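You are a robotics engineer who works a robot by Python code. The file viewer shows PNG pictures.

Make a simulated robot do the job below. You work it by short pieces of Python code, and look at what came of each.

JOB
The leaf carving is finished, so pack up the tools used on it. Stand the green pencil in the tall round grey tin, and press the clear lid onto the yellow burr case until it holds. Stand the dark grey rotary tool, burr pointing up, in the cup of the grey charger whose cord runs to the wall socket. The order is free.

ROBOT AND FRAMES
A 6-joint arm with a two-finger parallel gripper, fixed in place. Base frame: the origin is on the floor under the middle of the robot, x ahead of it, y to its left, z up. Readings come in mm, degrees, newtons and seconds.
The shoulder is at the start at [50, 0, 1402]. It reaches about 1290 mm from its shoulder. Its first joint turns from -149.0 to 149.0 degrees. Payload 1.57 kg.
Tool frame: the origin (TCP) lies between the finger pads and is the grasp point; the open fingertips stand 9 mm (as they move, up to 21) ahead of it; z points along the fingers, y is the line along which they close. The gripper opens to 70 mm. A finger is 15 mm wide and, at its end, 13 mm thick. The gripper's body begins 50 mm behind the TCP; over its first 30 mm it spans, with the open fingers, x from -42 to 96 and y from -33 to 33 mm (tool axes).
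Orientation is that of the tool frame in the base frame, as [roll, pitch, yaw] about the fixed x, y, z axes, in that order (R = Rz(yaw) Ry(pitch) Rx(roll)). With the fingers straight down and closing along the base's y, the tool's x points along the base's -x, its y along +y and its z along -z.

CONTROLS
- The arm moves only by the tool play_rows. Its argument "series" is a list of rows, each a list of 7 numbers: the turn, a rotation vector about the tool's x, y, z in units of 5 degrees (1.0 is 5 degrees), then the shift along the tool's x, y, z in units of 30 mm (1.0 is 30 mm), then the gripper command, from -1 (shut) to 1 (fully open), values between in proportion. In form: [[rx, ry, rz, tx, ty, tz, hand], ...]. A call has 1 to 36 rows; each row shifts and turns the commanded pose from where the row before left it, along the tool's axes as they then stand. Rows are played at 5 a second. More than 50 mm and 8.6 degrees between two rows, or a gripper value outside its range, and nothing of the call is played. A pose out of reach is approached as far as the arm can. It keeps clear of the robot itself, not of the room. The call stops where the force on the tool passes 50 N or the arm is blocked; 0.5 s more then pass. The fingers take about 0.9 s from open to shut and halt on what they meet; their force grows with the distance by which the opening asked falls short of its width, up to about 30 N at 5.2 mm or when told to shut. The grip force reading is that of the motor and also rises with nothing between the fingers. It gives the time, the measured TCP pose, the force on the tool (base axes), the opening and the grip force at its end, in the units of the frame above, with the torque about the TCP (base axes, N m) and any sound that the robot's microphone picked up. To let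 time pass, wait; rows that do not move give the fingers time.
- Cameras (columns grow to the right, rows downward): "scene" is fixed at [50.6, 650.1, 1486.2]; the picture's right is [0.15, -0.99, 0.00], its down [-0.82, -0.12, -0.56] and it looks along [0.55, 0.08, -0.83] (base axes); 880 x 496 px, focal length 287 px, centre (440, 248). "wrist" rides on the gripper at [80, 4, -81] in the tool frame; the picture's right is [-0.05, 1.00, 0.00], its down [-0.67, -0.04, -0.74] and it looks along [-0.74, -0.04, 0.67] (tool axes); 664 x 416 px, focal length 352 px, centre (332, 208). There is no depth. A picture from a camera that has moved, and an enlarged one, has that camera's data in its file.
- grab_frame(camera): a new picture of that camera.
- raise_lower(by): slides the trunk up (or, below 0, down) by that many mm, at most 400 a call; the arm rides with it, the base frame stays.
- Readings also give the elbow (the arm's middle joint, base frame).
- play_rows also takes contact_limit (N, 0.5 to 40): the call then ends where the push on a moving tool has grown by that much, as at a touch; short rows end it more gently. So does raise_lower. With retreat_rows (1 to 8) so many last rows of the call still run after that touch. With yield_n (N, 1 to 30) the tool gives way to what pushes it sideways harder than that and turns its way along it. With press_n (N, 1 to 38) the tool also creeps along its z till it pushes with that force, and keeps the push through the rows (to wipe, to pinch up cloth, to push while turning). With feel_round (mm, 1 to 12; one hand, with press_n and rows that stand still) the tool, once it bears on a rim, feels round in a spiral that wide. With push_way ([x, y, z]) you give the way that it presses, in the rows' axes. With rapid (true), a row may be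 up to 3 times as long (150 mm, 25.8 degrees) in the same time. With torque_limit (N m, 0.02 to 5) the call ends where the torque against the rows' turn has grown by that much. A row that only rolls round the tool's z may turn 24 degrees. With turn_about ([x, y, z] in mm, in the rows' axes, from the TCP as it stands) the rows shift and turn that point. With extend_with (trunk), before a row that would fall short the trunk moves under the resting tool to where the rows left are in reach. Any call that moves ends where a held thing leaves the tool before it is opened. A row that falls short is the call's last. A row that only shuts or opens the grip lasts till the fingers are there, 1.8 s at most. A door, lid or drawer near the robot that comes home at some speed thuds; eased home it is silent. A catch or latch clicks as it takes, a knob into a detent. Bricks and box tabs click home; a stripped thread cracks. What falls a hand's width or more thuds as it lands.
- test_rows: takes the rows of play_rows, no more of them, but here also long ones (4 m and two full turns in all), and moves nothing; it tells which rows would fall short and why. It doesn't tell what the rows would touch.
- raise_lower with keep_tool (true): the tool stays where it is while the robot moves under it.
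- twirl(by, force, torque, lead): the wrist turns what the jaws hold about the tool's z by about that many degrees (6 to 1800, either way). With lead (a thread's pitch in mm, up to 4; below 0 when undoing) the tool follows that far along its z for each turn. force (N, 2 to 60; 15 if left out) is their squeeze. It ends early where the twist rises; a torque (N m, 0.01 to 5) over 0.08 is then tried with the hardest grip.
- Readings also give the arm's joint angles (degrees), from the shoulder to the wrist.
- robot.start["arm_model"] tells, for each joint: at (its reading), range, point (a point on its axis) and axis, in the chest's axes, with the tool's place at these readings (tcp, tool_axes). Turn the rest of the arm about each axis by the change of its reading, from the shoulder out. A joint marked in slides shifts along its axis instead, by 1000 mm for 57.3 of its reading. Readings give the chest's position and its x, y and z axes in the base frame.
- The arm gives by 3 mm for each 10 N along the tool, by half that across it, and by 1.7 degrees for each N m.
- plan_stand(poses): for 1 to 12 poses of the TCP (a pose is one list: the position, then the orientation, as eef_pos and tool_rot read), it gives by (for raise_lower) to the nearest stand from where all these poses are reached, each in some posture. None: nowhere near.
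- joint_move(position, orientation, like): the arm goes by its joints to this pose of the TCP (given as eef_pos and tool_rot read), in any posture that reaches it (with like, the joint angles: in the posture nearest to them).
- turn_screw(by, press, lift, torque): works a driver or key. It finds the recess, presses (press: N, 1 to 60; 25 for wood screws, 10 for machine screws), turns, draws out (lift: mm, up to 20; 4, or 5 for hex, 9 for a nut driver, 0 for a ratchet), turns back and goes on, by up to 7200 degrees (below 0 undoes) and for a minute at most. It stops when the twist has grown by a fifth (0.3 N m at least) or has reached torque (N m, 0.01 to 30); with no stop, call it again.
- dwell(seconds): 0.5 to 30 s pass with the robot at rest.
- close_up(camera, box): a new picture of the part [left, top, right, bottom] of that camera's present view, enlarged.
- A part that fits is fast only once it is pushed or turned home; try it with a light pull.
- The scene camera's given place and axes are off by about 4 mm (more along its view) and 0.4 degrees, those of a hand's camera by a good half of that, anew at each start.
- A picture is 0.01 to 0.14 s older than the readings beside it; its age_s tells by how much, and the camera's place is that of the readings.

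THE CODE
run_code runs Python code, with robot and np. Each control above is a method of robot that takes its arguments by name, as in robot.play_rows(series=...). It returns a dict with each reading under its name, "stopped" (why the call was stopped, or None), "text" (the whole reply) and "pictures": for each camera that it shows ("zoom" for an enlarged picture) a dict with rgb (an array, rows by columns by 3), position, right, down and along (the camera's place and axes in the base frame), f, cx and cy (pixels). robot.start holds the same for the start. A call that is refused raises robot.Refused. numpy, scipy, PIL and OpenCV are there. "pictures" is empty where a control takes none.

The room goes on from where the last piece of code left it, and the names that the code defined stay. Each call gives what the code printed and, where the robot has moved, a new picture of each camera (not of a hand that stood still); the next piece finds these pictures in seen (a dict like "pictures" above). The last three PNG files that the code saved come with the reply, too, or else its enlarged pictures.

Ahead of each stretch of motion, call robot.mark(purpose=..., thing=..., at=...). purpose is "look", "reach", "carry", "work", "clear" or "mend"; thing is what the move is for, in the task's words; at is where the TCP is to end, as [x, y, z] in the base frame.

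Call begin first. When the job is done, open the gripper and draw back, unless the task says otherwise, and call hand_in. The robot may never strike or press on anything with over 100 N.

Request:
begin()

```text
The code runs in /workdir/runs/start0.
clock: 0.0
eef_pos: [554.7, 445.9, 1216.5]
tool_rot: [-180.0, 0.0, 180.0]
ft_force: [-0.3, 0.9, 0.4]
torque: [0.01, -0.03, 0.02]
gripper_width: 69.6
grasp_force: 0.1
joint angles: [-41.5, 0.0, 5.7, 5.3, 0.0, -90.0, 41.5]
elbow: [478.0, 377.9, 1404.3]
trunk travel left (down, up): [-897.0, 73.0]
chest position: [0.2, -0.4, 1401.5]
chest axes: [[1.0, 0.0, -0.0001], [0.0, 1.0, -0.0001], [0.0001, 0.0001, 1.0]]
at 0 s; pictures: scene, wrist
```

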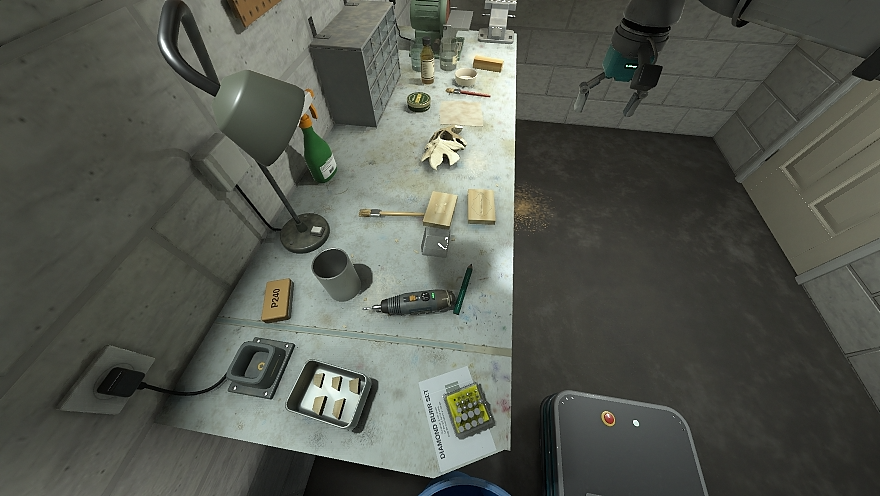

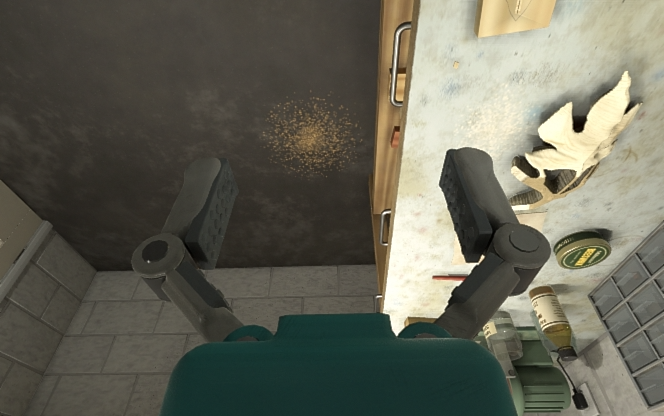

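```python
print(robot.start.keys())
print(robot.start['text'])
print(robot.start['arm_model'])
for k,p in robot.start['pictures'].items():
    print(k, {a:b for a,b in p.items() if a!='rgb'})
z1=robot.close_up(camera='scene', box=[340,200,520,330])
z2=robot.close_up(camera='scene', box=[400,350,530,480])
z3=robot.close_up(camera='scene', box=[200,310,330,420])
```

```text
dict_keys(['stopped', 'text', 'clock', 'eef_pos', 'tool_rot', 'ft_force', 'torque', 'gripper_width', 'grasp_force', 'joint angles', 'elbow', 'trunk travel left (down, up)', 'chest position', 'chest axes', 'pictures', 'arm_model'])
clock: 0.0
eef_pos: [554.7, 445.9, 1216.5]
tool_rot: [-180.0, 0.0, 180.0]
ft_force: [-0.3, 0.9, 0.4]
torque: [0.01, -0.03, 0.02]
gripper_width: 69.6
grasp_force: 0.1
joint angles: [-41.5, 0.0, 5.7, 5.3, 0.0, -90.0, 41.5]
elbow: [478.0, 377.9, 1404.3]
trunk travel left (down, up): [-897.0, 73.0]
chest position: [0.2, -0.4, 1401.5]
chest axes: [[1.0, 0.0, -0.0001], [0.0, 1.0, -0.0001], [0.0001, 0.0001, 1.0]]
{'at': [-41.47, 0.0, 5.74, 5.33, 0.0, -90.0, 41.47], 'range': [[-147.0, 147.0], [0.0, 0.0], [0.0, 18.0], [0.0, 18.0], [-164.0, 164.0], [-115.0, 115.0], [-172.0, 172.0]], 'point': [[49.9, -0.1, -109.8], [49.9, -0.1, 0.2], [394.7, 304.6, 0.2], [479.4, 379.5, 0.2], [479.4, 379.5, 0.2], [554.4, 445.7, 0.2], [554.4, 445.7, -64.8]], 'axis': [[0.0001, 0.0001, -1.0], [0.0, 0.0, 0.0], [0.7493, 0.6622, 0.0001], [0.7493, 0.6622, 0.0001], [0.7493, 0.6622, 0.0001], [0.6622, -0.7493, 0.0001], [0.0001, 0.0, -1.0]], 'slides': [False, False, True, True, False, False, False], 'tcp': [554.4, 445.7, -185.9], 'tool_axes': [[-1.0, 0.0, -0.0001], [0.0, 1.0, 0.0], [0.0001, 0.0, -1.0]]}
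scene {'position': array([  50.6,  650.1, 1486.2]), 'right': array([ 0.1463, -0.9892,  0.    ]), 'down': array([-0.8196, -0.1212, -0.5599]), 'along': array([ 0.5539,  0.0819, -0.8285]), 'f': 287.1, 'cx': 440.0, 'cy': 248.0, 'age_s': 0.1}
wrist {'position': array([ 475.4,  450. , 1294.7]), 'right': array([0.0535, 0.9986, 0.    ]), 'down': array([ 0.6659, -0.0357,  0.7451]), 'along': array([ 0.744 , -0.0399, -0.667 ]), 'f': 351.9, 'cx': 332.0, 'cy': 208.0, 'age_s': 0.132}
at 0 s; pictures: 002_zoom.png, 003_zoom.png, 004_zoom.png
```

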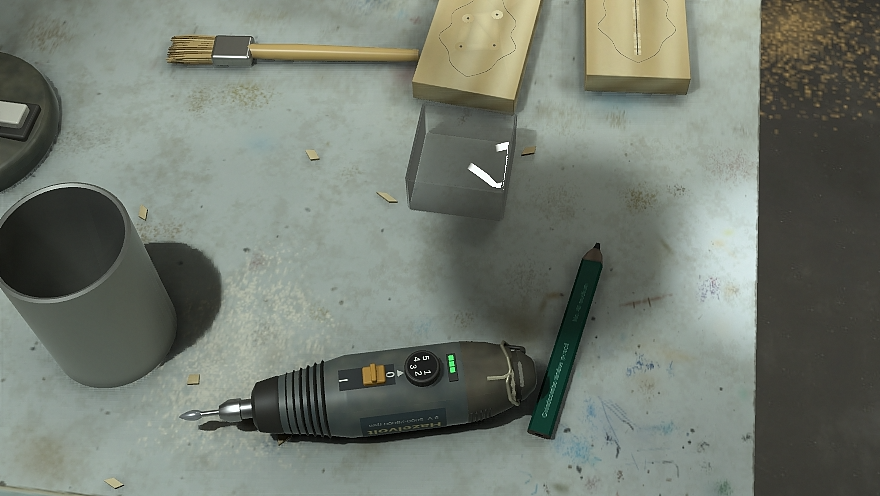

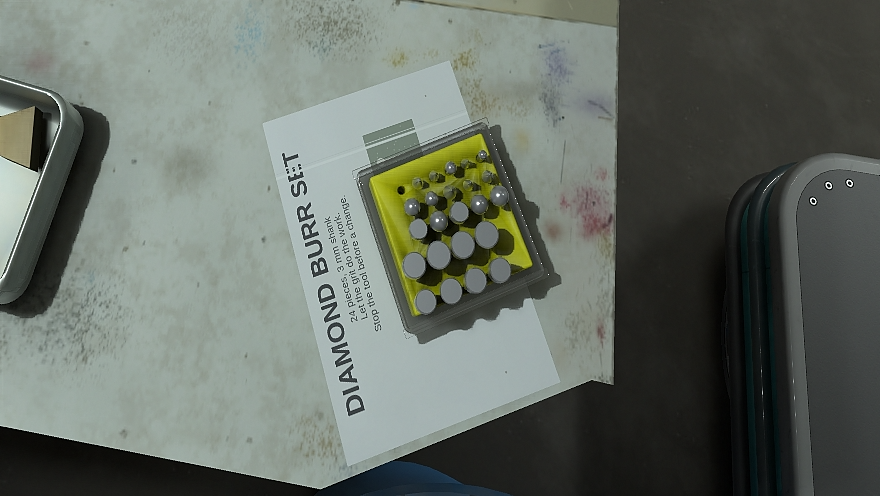

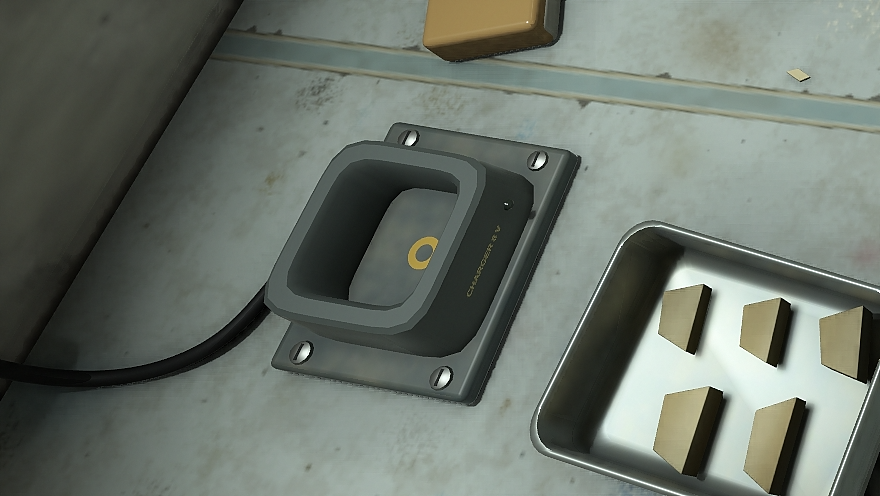

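```python
from PIL import Image
from scipy.spatial.transform import Rotation as Rot
import cv2
def ray(p,u,v):
    d=np.array(p['along'])+np.array(p['right'])*(u-p['cx'])/p['f']+np.array(p['down'])*(v-p['cy'])/p['f']
    return np.array(p['position'],float), d/np.linalg.norm(d)
def onz(p,u,v,z):
    o,d=ray(p,u,v); return o+d*(z-o[2])/d[2]
def proj(p,X):
    d=np.array(X,float)-np.array(p['position'])
    a=d@np.array(p['along'])
    return np.stack([p['cx']+p['f']*(d@np.array(p['right']))/a, p['cy']+p['f']*(d@np.array(p['down']))/a],-1)
def tri(*obs):
    A=np.zeros((3,3));b=np.zeros(3);rs=[]
    for p,u,v in obs:
        o,d=ray(p,u,v);M=np.eye(3)-np.outer(d,d);A+=M;b+=M@o;rs.append((o,M))
    X=np.linalg.solve(A,b)
    return X,[round(float(np.linalg.norm(M@(X-o))),1) for o,M in rs]
def zoom(cam,box):
    return robot.close_up(camera=cam,box=box)['pictures']['zoom']
np.set_printoptions(precision=1,suppress=True)
S0=robot.start['pictures']['scene'];W0=robot.start['pictures']['wrist']
Z1,Z2,Z3=[z['pictures']['zoom'] for z in (z1,z2,z3)]
print({a:b for a,b in Z1.items() if a!='rgb'})
Za=zoom('scene',[400,120,530,235])
Zb=zoom('wrist',[400,0,664,220])
```

```text
{'position': array([  50.6,  650.1, 1486.2]), 'right': array([ 0.1, -1. ,  0. ]), 'down': array([-0.8, -0.1, -0.6]), 'along': array([ 0.6,  0.1, -0.8]), 'f': 1095.2, 'cx': 478.2, 'cy': 183.1, 'age_s': 0.1}
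at 0 s; pictures: 005_zoom.png, 006_zoom.png
```

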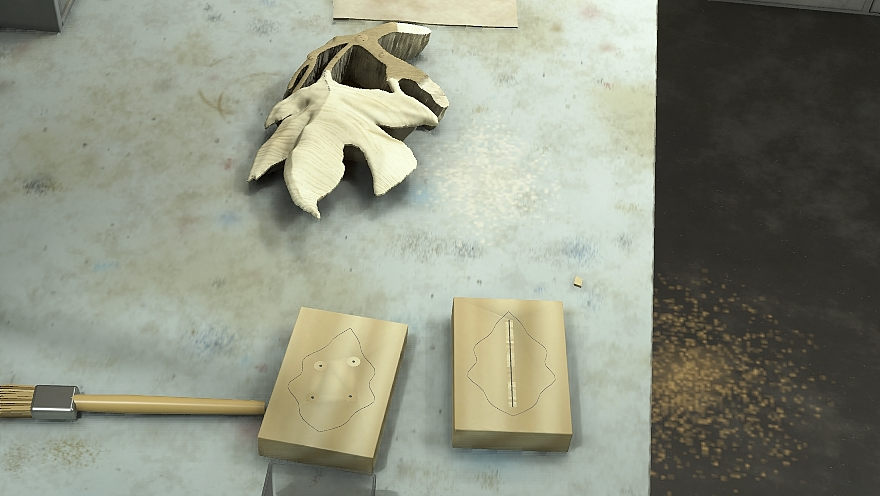

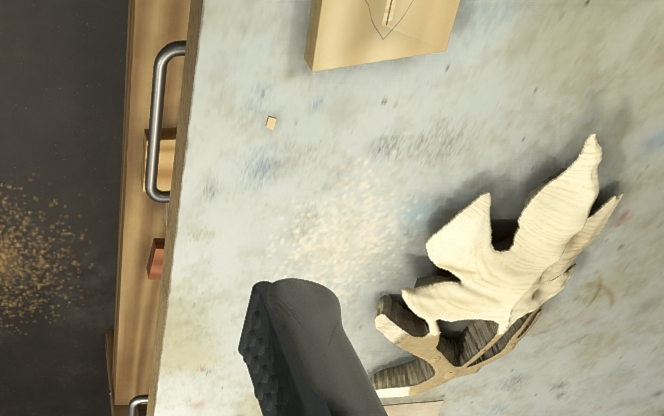

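```python
print('chip',tri((Za,578,281.5),(Zb,271,122.5)))
print('blk c1',tri((Za,562,301.5),(Zb,313,70.5)))
print('blk c2',tri((Za,453,297.5),(Zb,446,51)))
print('leaf tip',tri((Za,319,218),(Zb,594,134)))
print('leaf tip2',tri((Za,378,196),(Zb,489,193)))
print('drawing tip',tri((Za,509,312),(Zb,384,39)))
```

```text
chip (array([668.9, 578.6, 913.2]), [0.1, 0.1])
blk c1 (array([633.3, 589.9, 928.3]), [0.0, 0.0])
blk c2 (array([627.7, 658. , 927.1]), [0.3, 0.3])
leaf tip (array([671.5, 750.2, 941.4]), [0.9, 0.9])
leaf tip2 (array([713.3, 716.8, 929.5]), [0.3, 0.3])
drawing tip (array([619. , 622.4, 928.6]), [0.1, 0.1])
at 0 s; pictures: none, as the robot has not moved
```

```python
ZT=912
def ortho(p,x0,x1,y0,y1,z,s=2,name=None,grid=50):
    # up = +x, right = -y
    xs=np.arange(x1,x0,-1/s);ys=np.arange(y1,y0,-1/s)
    X,Y=np.meshgrid(xs,ys,indexing='ij')
    uv=proj(p,np.stack([X,Y,np.full_like(X,z)],-1)).astype(np.float32)
    im=cv2.remap(np.ascontiguousarray(p['rgb']),uv[...,0]-0.5,uv[...,1]-0.5,cv2.INTER_CUBIC)
    if grid:
        for x in range(int(np.ceil(x0/grid))*grid,int(x1),grid):
            r=int((x1-x)*s);cv2.line(im,(0,r),(12,r),(255,0,0),1);cv2.putText(im,str(x),(14,r+4),0,0.4,(255,0,0),1)
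            for y in range(int(np.ceil(y0/grid))*grid,int(y1),grid):
                c=int((y1-y)*s);cv2.drawMarker(im,(c,r),(255,0,0),0,5,1)
        for y in range(int(np.ceil(y0/grid))*grid,int(y1),grid):
            c=int((y1-y)*s);cv2.putText(im,str(y),(c-12,12),0,0.4,(255,0,0),1)
    if name: Image.fromarray(im).save(name)
    return im
Zall=zoom('scene',[150,190,540,490])
ortho(Zall,-50,620,440,1140,ZT,1.5,'top.png')
Zt=zoom('scene',[355,255,485,325])
Image.fromarray(Zt['rgb']).save('tool.png')
Zl=zoom('scene',[390,215,480,265])
Image.fromarray(Zl['rgb']).save('lid.png')
```

```text
at 0 s; pictures: top.png, tool.png, lid.png
```

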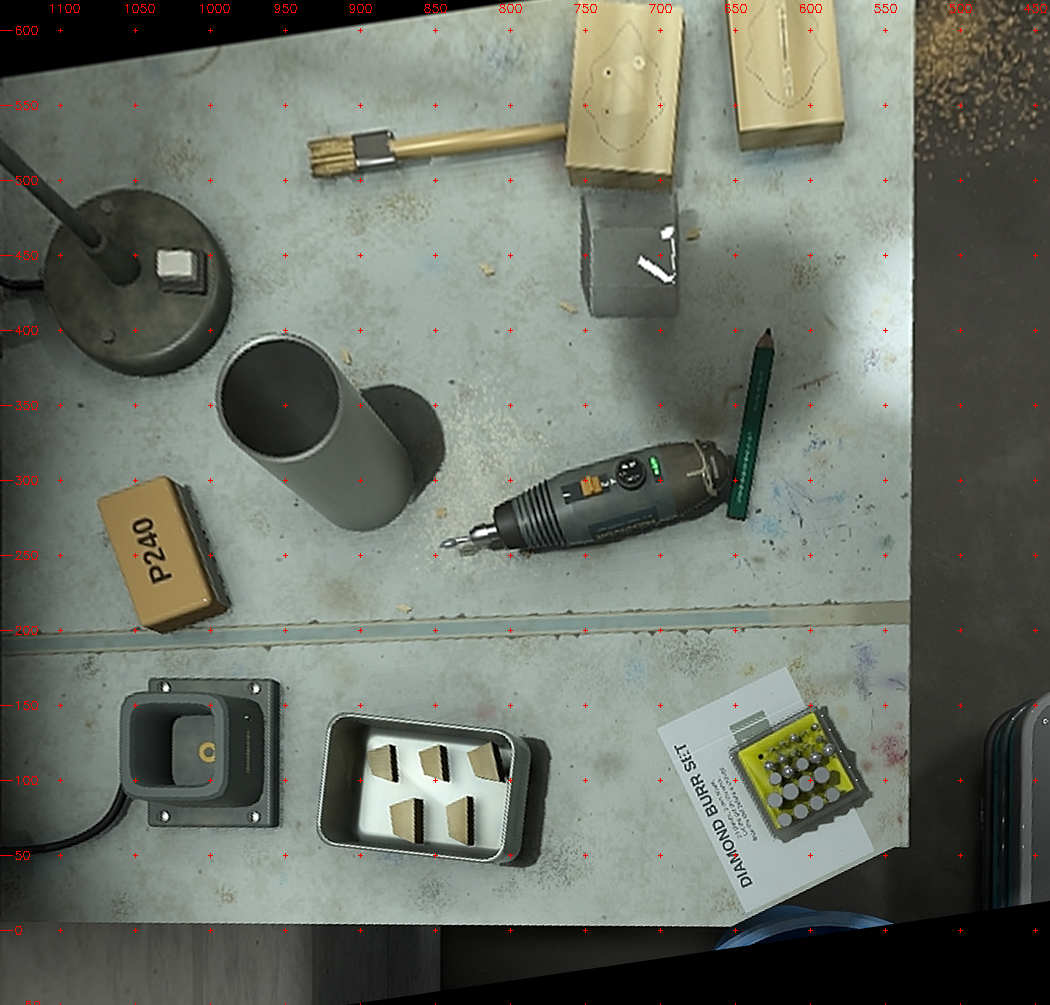

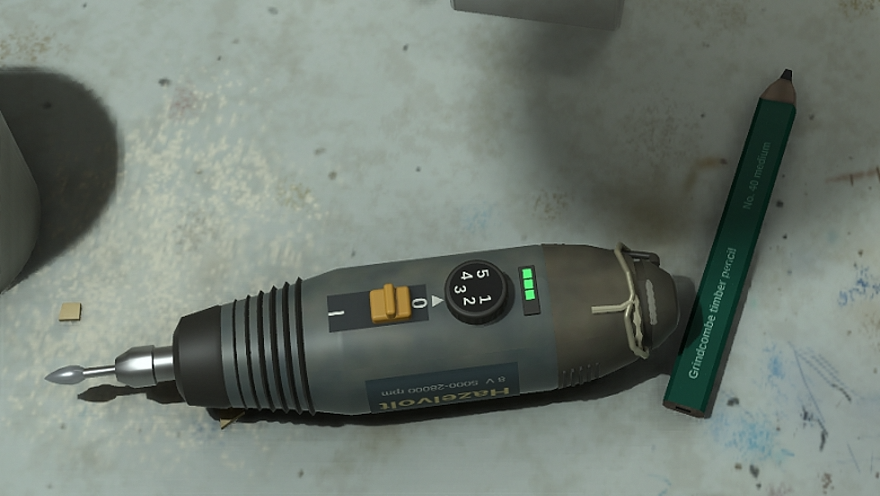

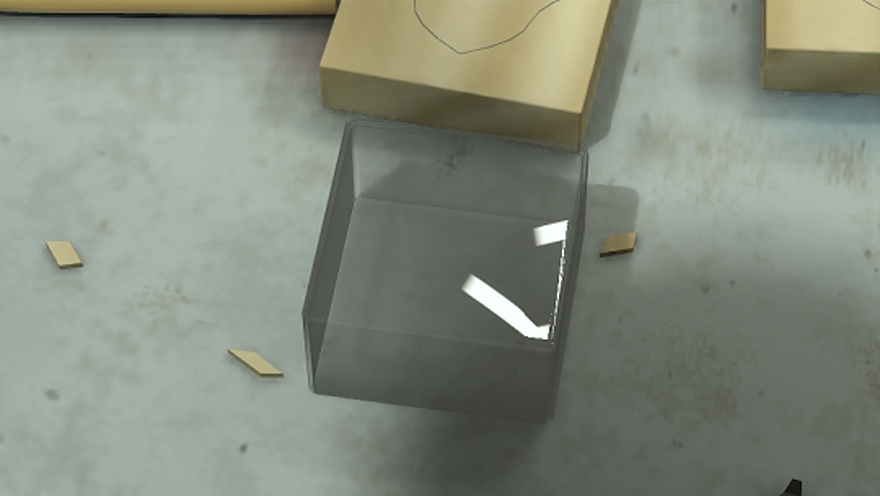

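```python
Zlamp=zoom('scene',[100,0,400,270])
Zrob=zoom('scene',[540,0,880,150])
Zc=zoom('scene',[430,370,510,450])
```

```text
at 0 s; pictures: 010_zoom.png, 011_zoom.png, 012_zoom.png
```

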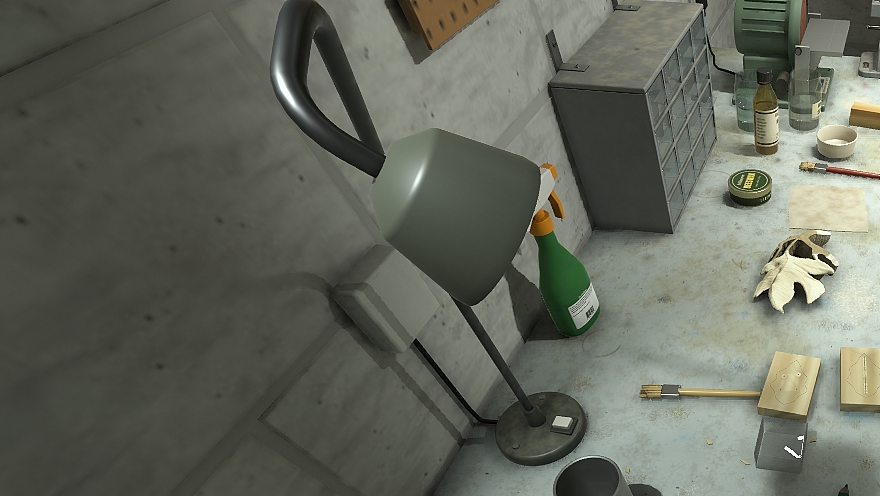

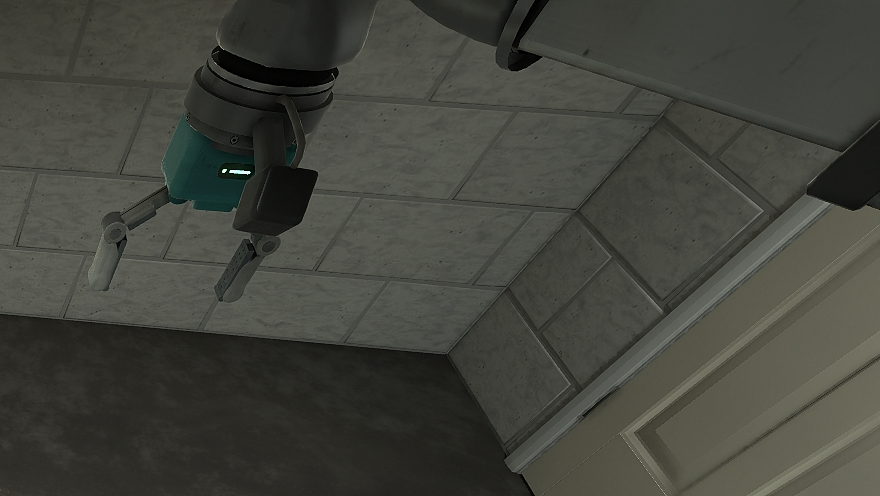

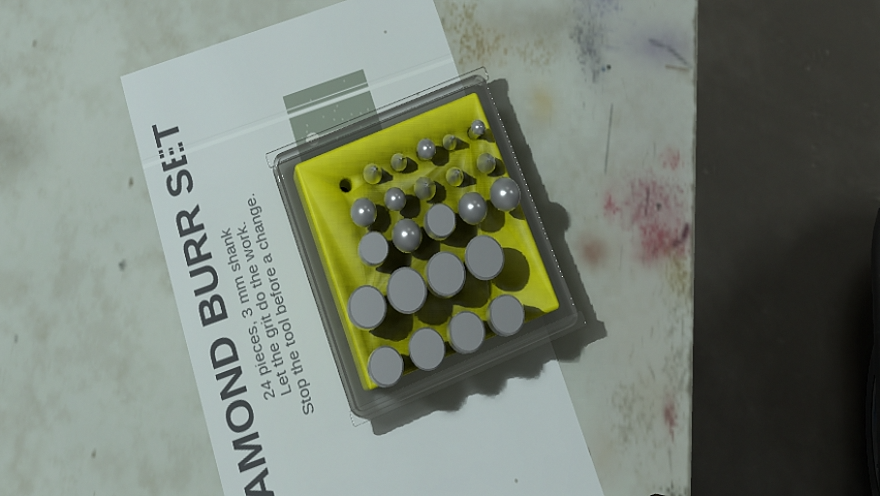

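```python
print('lid bottom',[onz(Zl,*q,ZT) for q in [(309,392),(552,422),(352,196)]])
for h in (30,33,36):
    print('lid top',h,[onz(Zl,*q,ZT+h) for q in [(302,319),(557,349),(347,120),(589,151)]])
for h in (10,20):
    c=[onz(Zc,*q,ZT+h) for q in [(294,166),(477,92),(559,307),(366,391)]]
    print('yellow',c,[round(np.linalg.norm(c[i]-c[(i+1)%4]),1) for i in range(4)],np.mean(c,0))
    c=[onz(Zc,*q,ZT+h) for q in [(265,153),(485,66),(586,322),(355,428)]]
    print('base',c,[round(np.linalg.norm(c[i]-c[(i+1)%4]),1) for i in range(4)],np.mean(c,0))
print('tool',[onz(Zt,*q,ZT+24) for q in [(45,378),(175,364),(345,266),(350,415),(545,245),(556,388),(678,300)]])
print('pencil',[onz(Zt,*q,ZT+4) for q in [(788,70),(759,98),(797,106),(664,403),(709,415)]])
Zch=zoom('scene',[215,328,305,408])
Ztin=zoom('scene',[295,235,385,315])
```

```text
lid bottom [array([409. , 747.3, 912. ]), array([409.1, 687.7, 912. ]), array([469. , 747.2, 912. ])]
lid top 30 [array([410. , 747.5, 942. ]), array([410.4, 687.3, 942. ]), array([469.9, 747.4, 942. ]), array([469.1, 687.3, 942. ])]
lid top 33 [array([408.1, 747. , 945. ]), array([408.4, 687.1, 945. ]), array([467.6, 746.9, 945. ]), array([466.8, 687.1, 945. ])]
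lid top 36 [array([406.1, 746.5, 948. ]), array([406.4, 686.9, 948. ]), array([465.3, 746.4, 948. ]), array([464.5, 686.9, 948. ])]
yellow [array([117.4, 648.5, 922. ]), array([144.1, 598.7, 922. ]), array([ 93.9, 572.5, 922. ]), array([ 67.1, 622.4, 922. ])] [np.float64(56.5), np.float64(56.6), np.float64(56.7), np.float64(56.7)] [105.6 610.5 922. ]
base [array([119.5, 657.1, 922. ]), array([151.4, 596.9, 922. ]), array([ 91.5, 565. , 922. ]), array([ 58.5, 624.3, 922. ])] [np.float64(68.1), np.float64(67.9), np.float64(67.8), np.float64(69.2)] [105.2 610.8 922. ]
yellow [array([116.2, 648.5, 932. ]), array([142.4, 599.6, 932. ]), array([ 93.1, 573.8, 932. ]), array([ 66.8, 622.9, 932. ])] [np.float64(55.5), np.float64(55.6), np.float64(55.6), np.float64(55.7)] [104.6 611.2 932. ]
base [array([118.2, 657. , 932. ]), array([149.6, 597.9, 932. ]), array([ 90.7, 566.5, 932. ]), array([ 58.3, 624.8, 932. ])] [np.float64(66.9), np.float64(66.6), np.float64(66.6), np.float64(68.0)] [104.2 611.5 932. ]
tool [array([247.5, 839.4, 936. ]), array([257.5, 802.1, 936. ]), array([296.4, 758.5, 936. ]), array([249.5, 746.8, 936. ]), array([312.5, 698.4, 936. ]), array([266.7, 687.9, 936. ]), array([300.2, 655.3, 936. ])]
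pencil [array([399.1, 628.2, 916. ]), array([386.6, 637. , 916. ]), array([385.4, 624. , 916. ]), array([274.7, 655.7, 916. ]), array([272.8, 641.6, 916. ])]
at 0 s; pictures: 013_zoom.png, 014_zoom.png
```

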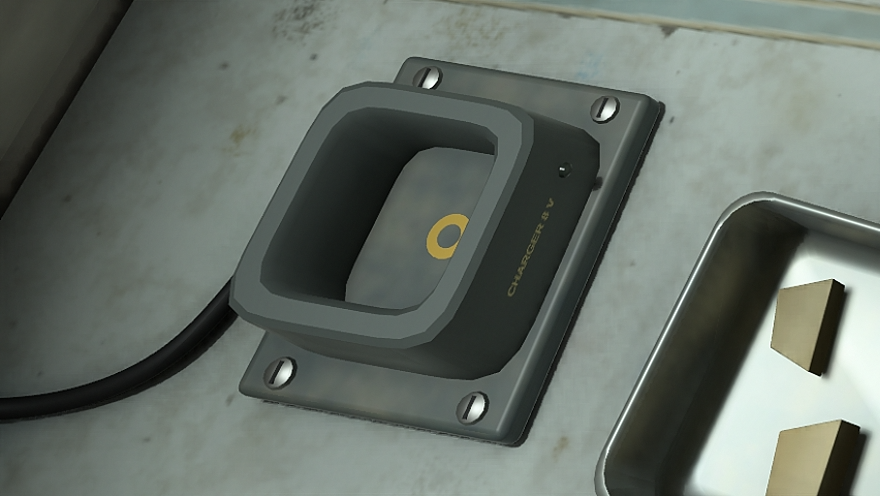

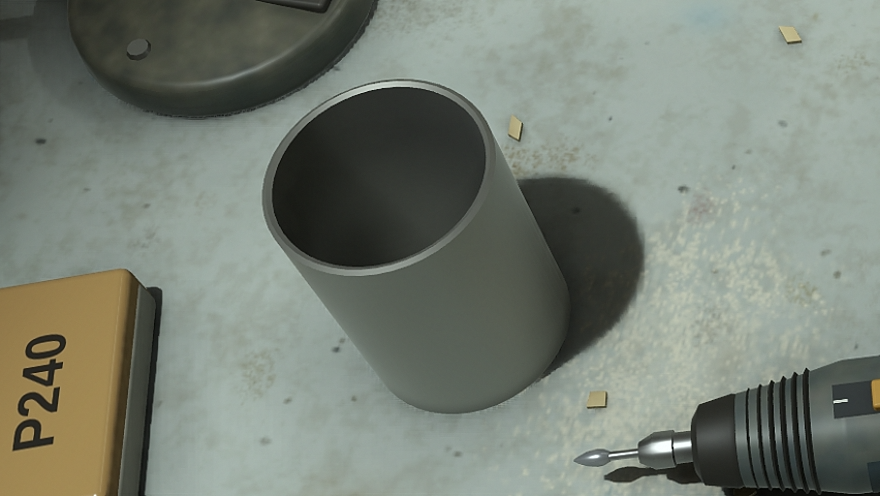

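```python
from scipy.optimize import least_squares
def fitc(P):
    P=np.array(P)[:,:2];A=np.c_[2*P,np.ones(len(P))];s=np.linalg.lstsq(A,(P**2).sum(1),rcond=None)[0]
    return s[:2],round(float(np.sqrt(s[2]+s[0]**2+s[1]**2)),1)
print('tin bottom',fitc([onz(Ztin,*q,ZT) for q in [(395,396),(420,409),(457,413),(500,404),(540,379),(564,340),(570,305)]]))
for h in (90,95,100,105):
    print(h,fitc([onz(Ztin,*q,ZT+h) for q in [(262,197),(290,130),(340,92),(400,79),(460,94),(496,150),(470,220),(420,260),(355,276),(290,252)]]))
for h in (0,5): print('plate',h,[onz(Zch,*q,ZT+h) for q in [(407,56),(660,97),(512,444),(238,389)]])
for h in (5,8): print('ring',onz(Zch,450,236,ZT+h))
print('cup base outer',[onz(Zch,*q,ZT+5) for q in [(600,160),(525,345),(470,379),(310,351)]])
for h in (35,40,45):
    print(h,'outer',[onz(Zch,*q,ZT+h) for q in [(372,82),(500,103),(532,148),(452,312),(392,348),(262,326),(236,275),(322,110)]])
    print(h,'inner',[onz(Zch,*q,ZT+h) for q in [(372,106),(470,121),(496,160),(437,283),(385,308),(285,294),(265,254),(330,132)]])
ortho(Zch,60,180,940,1070,ZT+42,6,'cup.png',10)
ortho(Zt,230,410,610,850,ZT+24,4,'tool.png',20)
```

```text
tin bottom (array([300.7, 899.4]), 35.0)
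90 (array([307.7, 906.2]), 36.2)
95 (array([305. , 903.6]), 35.9)
100 (array([302.4, 900.9]), 35.5)
105 (array([299.7, 898.3]), 35.1)
plate 0 [array([ 168.2, 1041.4,  912. ]), array([167.8, 955.3, 912. ]), array([ 68.6, 955.6, 912. ]), array([  70.3, 1041.3,  912. ])]
plate 5 [array([ 167.2, 1038. ,  917. ]), array([166.8, 952.6, 917. ]), array([ 68.4, 952.9, 917. ]), array([  70.1, 1037.9,  917. ])]
ring [118.3 997.8 917. ]
ring [117.9 996.  920. ]
cup base outer [array([145.9, 962.8, 917. ]), array([ 93.2, 961.3, 917. ]), array([ 82.4, 972.9, 917. ]), array([  82.5, 1022.7,  917. ])]
35 outer [array([ 152.2, 1024. ,  947. ]), array([152. , 983.1, 947. ]), array([141.2, 967.6, 947. ]), array([ 96. , 969.1, 947. ]), array([ 84.9, 981. , 947. ]), array([  84.8, 1019.7,  947. ]), array([  96.1, 1034.2,  947. ]), array([ 142.3, 1034.5,  947. ])]
35 inner [array([ 145.6, 1020.4,  947. ]), array([145.8, 989.4, 947. ]), array([136.4, 976.5, 947. ]), array([102.4, 977. , 947. ]), array([ 94.2, 988.1, 947. ]), array([  93.5, 1017.8,  947. ]), array([ 102.5, 1029.2,  947. ]), array([ 136.7, 1028.7,  947. ])]
40 outer [array([ 151.3, 1020.5,  952. ]), array([151.1, 980. , 952. ]), array([140.3, 964.7, 952. ]), array([ 95.5, 966.1, 952. ]), array([ 84.6, 977.9, 952. ]), array([  84.5, 1016.3,  952. ]), array([  95.7, 1030.7,  952. ]), array([ 141.5, 1030.9,  952. ])]
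40 inner [array([ 144.7, 1016.9,  952. ]), array([144.9, 986.2, 952. ]), array([135.6, 973.4, 952. ]), array([101.9, 973.9, 952. ]), array([ 93.8, 985. , 952. ]), array([  93.1, 1014.4,  952. ]), array([ 102. , 1025.7,  952. ]), array([ 135.9, 1025.2,  952. ])]
45 outer [array([ 150.3, 1017.1,  957. ]), array([150.1, 976.9, 957. ]), array([139.5, 961.7, 957. ]), array([ 95.1, 963.2, 957. ]), array([ 84.2, 974.9, 957. ]), array([  84.2, 1012.8,  957. ]), array([  95.2, 1027.1,  957. ]), array([ 140.6, 1027.3,  957. ])]
45 inner [array([ 143.8, 1013.5,  957. ]), array([144. , 983.1, 957. ]), array([134.8, 970.4, 957. ]), array([101.5, 970.9, 957. ]), array([ 93.4, 981.9, 957. ]), array([  92.7, 1011. ,  957. ]), array([ 101.5, 1022.2,  957. ]), array([ 135.1, 1021.7,  957. ])]
at 0 s; pictures: cup.png, tool.png
```

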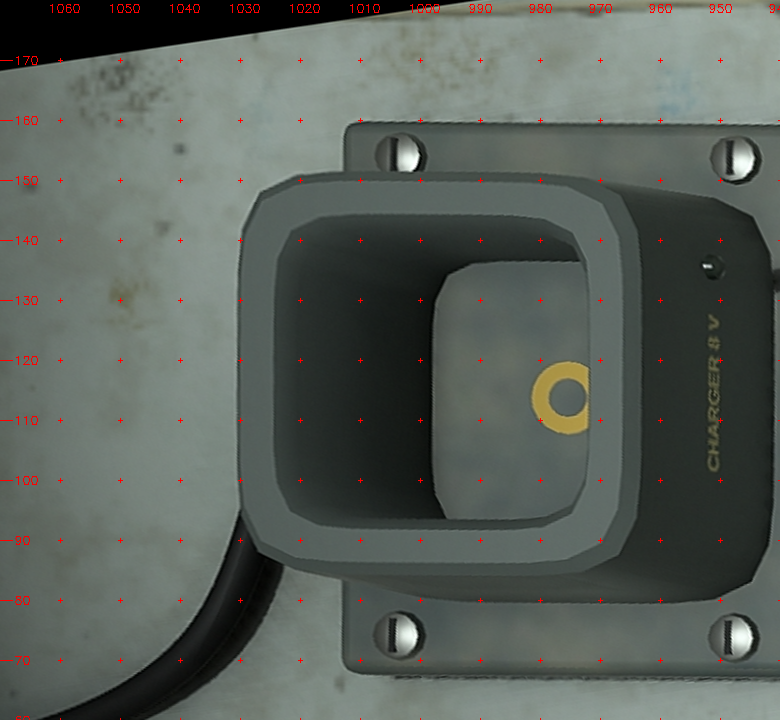

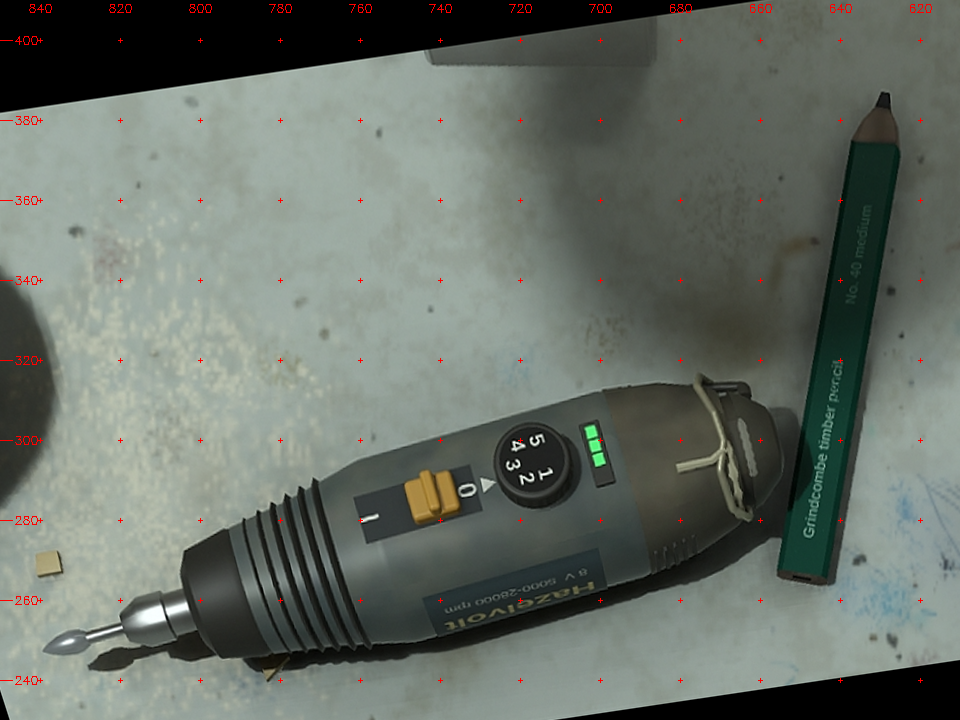

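```python
AM=robot.start['arm_model']
def Rm(rpy): return Rot.from_euler('xyz',rpy,degrees=True).as_matrix()
def rpy(R): return Rot.from_matrix(R).as_euler('xyz',degrees=True)
def rv(ax,deg):
    ax=np.array(ax,float);return Rot.from_rotvec(ax/np.linalg.norm(ax)*np.radians(deg)).as_matrix()
def fk(q):
    p=np.array(AM['tcp']);R=np.array(AM['tool_axes']).T
    for i in range(6,-1,-1):
        dq=q[i]-AM['at'][i];ax=np.array(AM['axis'][i]);pt=np.array(AM['point'][i])
        if np.linalg.norm(ax)<.5: continue
        if AM['slides'][i]: p=p+ax*dq*1000/57.3
        else:
            M=rv(ax,dq);p=M@(p-pt)+pt;R=M@R
    return p,R
def ik(p,R,flip=False):
    w=np.array(p)-186.1*R[:,2]
    az=np.degrees(np.arctan2(w[1],w[0]-50));r=np.hypot(w[1],w[0]-50)
    # frame at J4=J5=J6=0: z radial, x down
    R0=np.array([[0,0,1],[0,1,0],[-1,0,0]],float)
    M=(rv([0,0,1],az)@R0).T@R
    a,b,c=Rot.from_matrix(M).as_euler('ZYZ',degrees=True)
    if flip: a,b,c=(a+360)%360-180,-b,(c+360)%360-180
    return np.array([-az,r,w[2],a,-b,c])
st=robot.start
print(ik(st['eef_pos'],Rm(st['tool_rot'])))
p,R=fk([-70,0,8,8,20,-50,120]);print(ik(p+[0,0,1401.5],R))
print(robot.test_rows(series=[[0,0,0,0,0,1.5,1]]*6)['text'])
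def Rtop(az):  # fingers down, tool x at azimuth az
    x=np.array([np.cos(np.radians(az)),np.sin(np.radians(az)),0]);z=np.array([0,0,-1.]);return np.c_[x,np.cross(z,x),z]
for tilt in (0,10,15,20):
    Rg=Rtop(106)@rv([0,1,0],-tilt)
    print(tilt,Rg[:,2],ik([279.6,727.4,935],Rg))
    for yaw in (90,95,100,106):
        Rp=Rtop(yaw)@rv([0,1,0],90-tilt)
        print('   ',yaw,ik([118,997.5,992],Rp))
print(robot.plan_stand(poses=[[279.6,727.4,935]+list(rpy(Rg))]))
```

```text
[ -41.5  673.5 1402.6   -0.   -90.    41.5]
[ -70.   759.2 1401.7   20.   -50.   120. ]
would fall short: row 1, 2, 3, 4, 5, 6 (row 1: the arm can't take that pose from this posture; short by 44.0 mm and 0.0 degrees; no clear posture reaches the last pose from here; with extend_with the robot looks for a place from which the rows are in reach)
0 [ 0.  0. -1.] [ -72.5  762.8 1121.1   -0.   -90.   146.5]
    90 [-85.2 814.2 992.   90.   -4.8  90. ]
    95 [-84.1 816.5 992.   90.  -10.9  90. ]
    100 [-83.  820.4 992.   90.  -17.   90. ]
    106 [-81.7 827.3 992.   90.  -24.3  90. ]
10 [ 0.  -0.2 -1. ] [ -73.8  789.9 1118.3   -5.4  -98.4  147.4]
    90 [ -85.2  817.1 1024.3   25.3  -11.1  154.3]
    95 [ -84.1  819.2 1024.3   47.   -14.7  132.1]
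    100 [ -83.   823.1 1024.3   58.9  -19.6  119.6]
    106 [ -81.8  829.8 1024.3   66.7  -26.1  111.1]
15 [ 0.1 -0.2 -1. ] [ -74.4  803.4 1114.8   -8.  -102.7  147.5]
    90 [ -85.2  820.6 1040.2   17.2  -15.7  162.2]
    95 [ -84.2  822.7 1040.2   35.1  -18.4  143.5]
    100 [ -83.1  826.4 1040.2   47.3  -22.4  130.4]
    106 [ -81.9  833.  1040.2   56.7  -28.2  120. ]
20 [ 0.1 -0.3 -0.9] [ -74.9  816.6 1109.9  -10.6 -107.   147.4]
    90 [ -85.3  825.4 1055.6   12.8  -20.5  166.4]
    95 [ -84.2  827.5 1055.6   27.2  -22.6  150.9]
    100 [ -83.2  831.1 1055.6   38.4  -25.9  138.6]
    106 [ -82.   837.5 1055.6   48.1  -30.8  127.6]
{'stopped': None, 'text': 'by: None', 'by': None, 'pictures': {}}
at 0 s; pictures: scene, wrist
```

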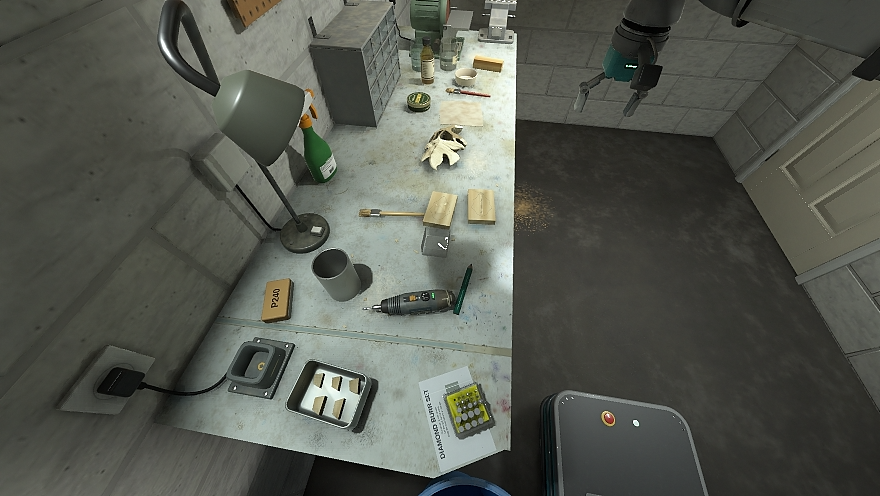

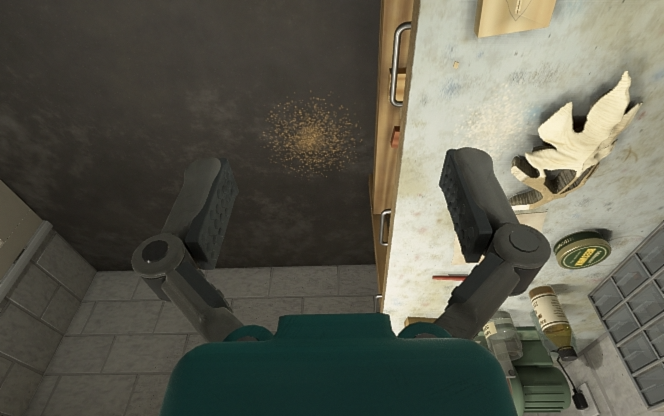

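```python
for s in ([[0,0,0,0,0,0.1,1]],[[0,0,0,0,0,0.3,1]],[[0,0,0,0,0,-0.3,1]],[[0,0,0,0,0,-1,1]],[[0,0,0,1,1,0,1]]*5):
    print(s[0],robot.test_rows(series=s)['text'])
for z in (935,936.5,940,946.5,966.5,1016.5,1116.5,1216.5):
    print(z,robot.plan_stand(poses=[[279.6,727.4,z]+list(rpy(Rtop(106)))])['text'])
import inspect
print([m for m in dir(robot) if not m.startswith('_')])
```

```text
[0, 0, 0, 0, 0, 0.1, 1] every row is in reach
[0, 0, 0, 0, 0, 0.3, 1] would fall short: row 1 (row 1: the arm can't take that pose from this posture; short by 9.0 mm and 0.0 degrees; no clear posture reaches the last pose from here; with extend_with the robot looks for a place from which the rows are in reach)
[0, 0, 0, 0, 0, -0.3, 1] would fall short: row 1 (row 1: the arm can't take that pose from this posture; short by 9.0 mm and 0.0 degrees; no clear posture reaches the last pose from here; with extend_with the robot looks for a place from which the rows are in reach)
[0, 0, 0, 0, 0, -1, 1] would fall short: row 1 (row 1: the arm can't take that pose from this posture; short by 30.0 mm and 0.0 degrees; no clear posture reaches the last pose from here; with extend_with the robot looks for a place from which the rows are in reach)
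[0, 0, 0, 1, 1, 0, 1] every row is in reach
935 by: None
936.5 by: None
940 by: None
946.5 by: None
966.5 by: None
1016.5 by: -200.0
1116.5 by: -100.0
1216.5 by: 0.0
['Refused', 'start']
at 0 s; pictures: scene, wrist
```

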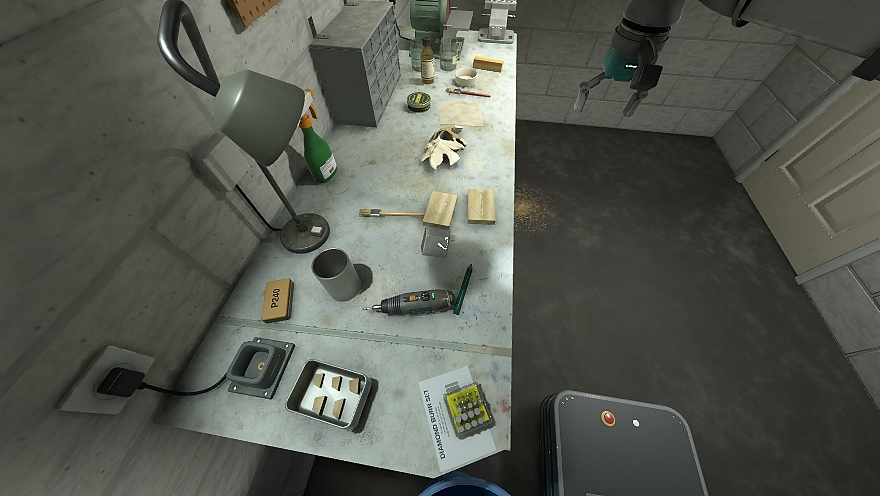

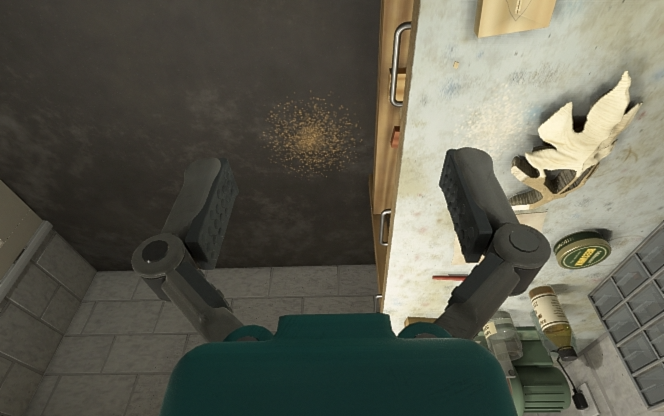

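```python
Zl2=zoom('scene',[140,0,320,175])
def ang(p,a,b): return np.arccos(ray(p,*a)[1]@ray(p,*b)[1])
b=onz(Zlamp,537,419,ZT+18);print('stem base',b)
for z in (1000,1100,1200,1250,1300,1350): print(z,proj(Zl2,[b[0],b[1],z]))
for q in [(372,165),(541,178),(473,305),(517,250)]:
    o,d=ray(Zlamp,*q);print(q,[o+d*t for t in (350,400,450,500,550)])
print('mouth ang',ang(Zlamp,(541,170),(473,305)))
```

```text
stem base [ 431.6 1046.7  930. ]
1000 [611.5 592. ]
1100 [549.2 494.9]
1200 [465.4 364.2]
1250 [411.7 280.4]
1300 [346.8 179.2]
1350 [266.7  54.3]
(372, 165) [array([ 274.9,  884.7, 1355.2]), array([ 306.9,  918.2, 1336.5]), array([ 338.9,  951.7, 1317.7]), array([ 371. ,  985.3, 1299. ]), array([ 403. , 1018.8, 1280.3])]
(541, 178) [array([ 312.7,  824.8, 1333.6]), array([ 350.1,  849.8, 1311.8]), array([ 387.6,  874.7, 1290. ]), array([ 425. ,  899.7, 1268.2]), array([ 462.5,  924.6, 1246.4])]
(473, 305) [array([ 254.8,  856.9, 1291.2]), array([ 284. ,  886.5, 1263.4]), array([ 313.2,  916. , 1235.5]), array([ 342.3,  945.6, 1207.7]), array([ 371.5,  975.1, 1179.8])]
(517, 250) [array([ 285.1,  838. , 1306.9]), array([ 318.7,  864.9, 1281.2]), array([ 352.2,  891.7, 1255.6]), array([ 385.7,  918.6, 1230. ]), array([ 419.2,  945.4, 1204.4])]
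mouth ang 0.23507712806522843
at 0 s; pictures: 032_zoom.png
```

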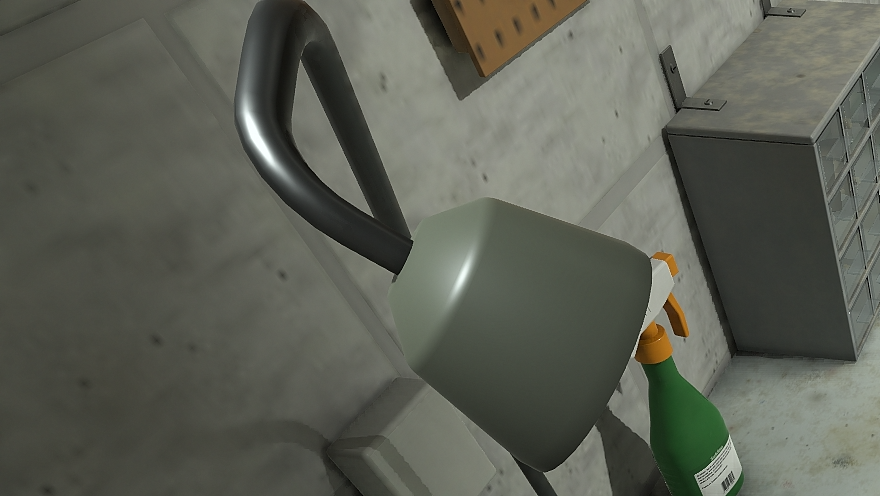

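```python
def tubew(p,a,b,t):
    n=[]
    for q in (a,b):
        n_=np.cross(ray(p,*q)[1],ray(p,q[0]+t[0],q[1]+t[1])[1]);n.append(n_/np.linalg.norm(n_))
    return abs(np.arcsin(n[0]@ray(p,*b)[1]))
w1=tubew(Zl2,(341,137),(375,122),(8,20));w2=tubew(Zl2,(358,252),(381,220),(20,13));w3=tubew(Zl2,(235,105),(293,108),(-1,10))
print(w1*575,w1*575/w2,w1*575/w3)
Image.fromarray(Zl2['rgb'][0:300,200:460]).resize((1040,1200),Image.BICUBIC).save('neck.png')
```

```text
15.726697788620346 459.47715618489923 492.3765395937343
at 0 s; pictures: neck.png
```

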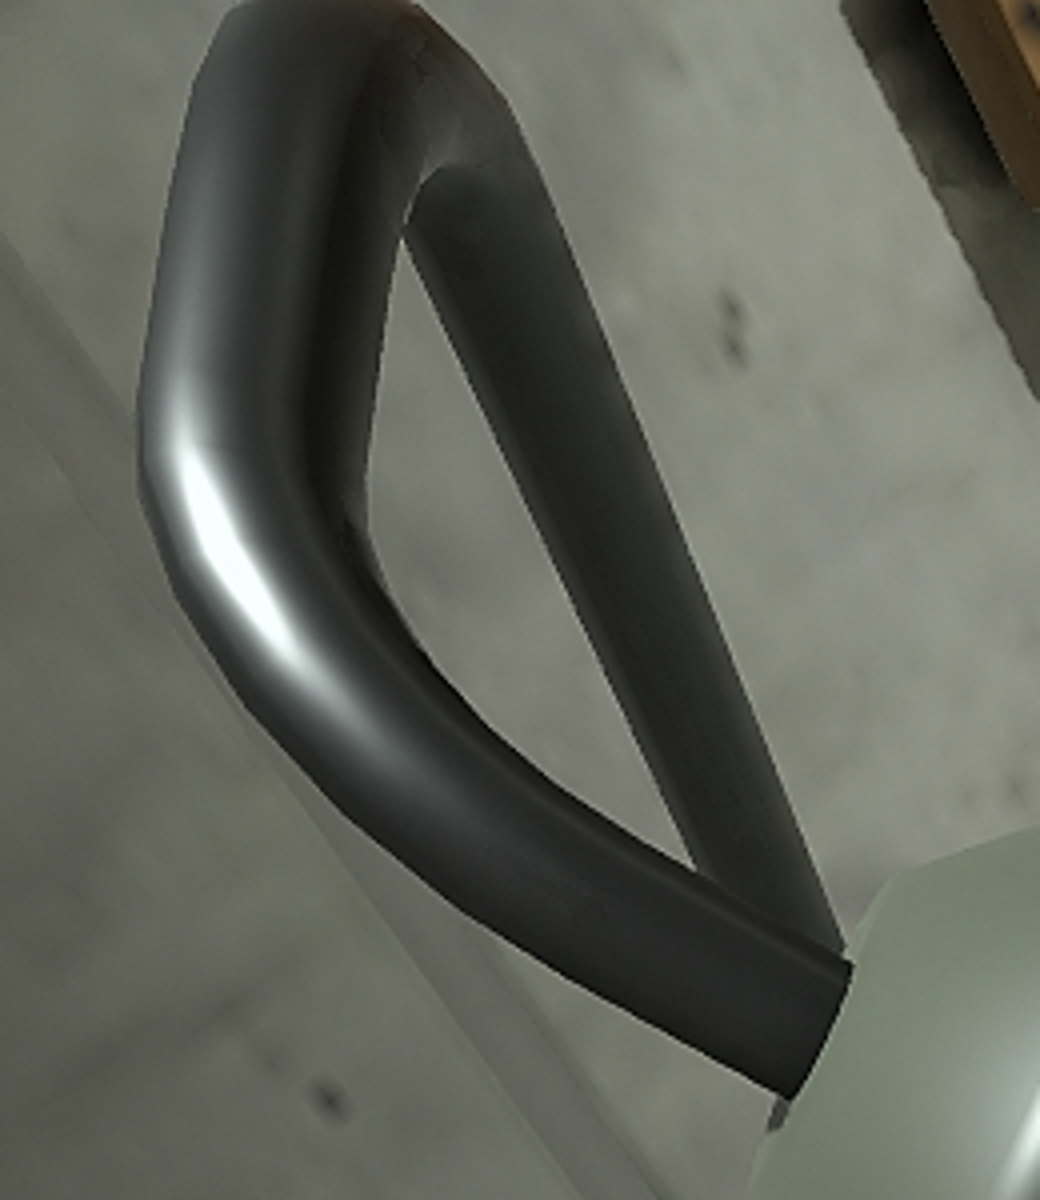

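```python
last=robot.start
LW=186.1
def cur(): return np.array(last['eef_pos'],float),Rm(last['tool_rot'])
def show(r):
    global last
    last=r
    print(r['text']);return r
def g(w): return float(np.clip(w/35-1,-1,1))
def to_rows(poses,hands,start=None):
    p,R=start if start is not None else cur();rows=[]
    if np.isscalar(hands): hands=[hands]*len(poses)
    for (p2,R2),h in zip(poses,hands):
        rows.append([float(v) for v in np.r_[np.degrees(Rot.from_matrix(R.T@R2).as_rotvec())/5,R.T@(p2-p)/30,h]]);p,R=p2,R2
    return rows
def ease(n):
    t=np.arange(1,n+1)/n;return t*t*(3-2*t)
def slerp(Ra,Rb,s): return Ra@Rot.from_rotvec(Rot.from_matrix(Ra.T@Rb).as_rotvec()*s).as_matrix()
def line(p2,R2,n,start=None):
    p,R=start if start is not None else cur()
    w=p-LW*R[:,2];w2=np.array(p2)-LW*R2[:,2];out=[]
    for s in ease(n):
        Rs=slerp(R,R2,s);out.append((w+(w2-w)*s+LW*Rs[:,2],Rs))
    return out
def chk(rows):
    a=np.array(rows);print('max step',np.linalg.norm(a[:,:3],axis=1).max()*5,np.linalg.norm(a[:,3:6],axis=1).max()*30,len(a))
A=np.array([345,660,1110.])
rows=to_rows(line(A,Rtop(122),15),1);chk(rows)
robot.mark(purpose='reach',thing='dark grey rotary tool',at=[280,725,935])
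show(robot.play_rows(series=rows))
```

```text
max step 5.79140740740741 31.75777905507308 15
clock: 0.6
eef_pos: [551.3, 448.4, 1216.3]
tool_rot: [-179.9, 0.0, 179.4]
ft_force: [1.0, -0.5, -0.1]
torque: [-0.01, 0.03, 0.02]
gripper_width: 69.6
grasp_force: 0.0
joint angles: [-41.8, 0.0, 5.7, 5.3, 0.0, -90.0, 42.3]
elbow: [478.4, 381.2, 1402.2]
out of reach, approached as far as the arm can: row 2 (row 2: the arm can't take that pose from this posture; short by 13.0 mm and 2.0 degrees)
joints allow a turn about the tool's z of: [130.0, -210.0]
trunk travel left (down, up): [-897.0, 73.0]
chest position: [0.1, -0.4, 1401.5]
chest axes: [[1.0, 0.0, 0.0], [0.0, 1.0, -0.0001], [0.0, 0.0001, 1.0]]
at 1 s; pictures: scene, wrist
```

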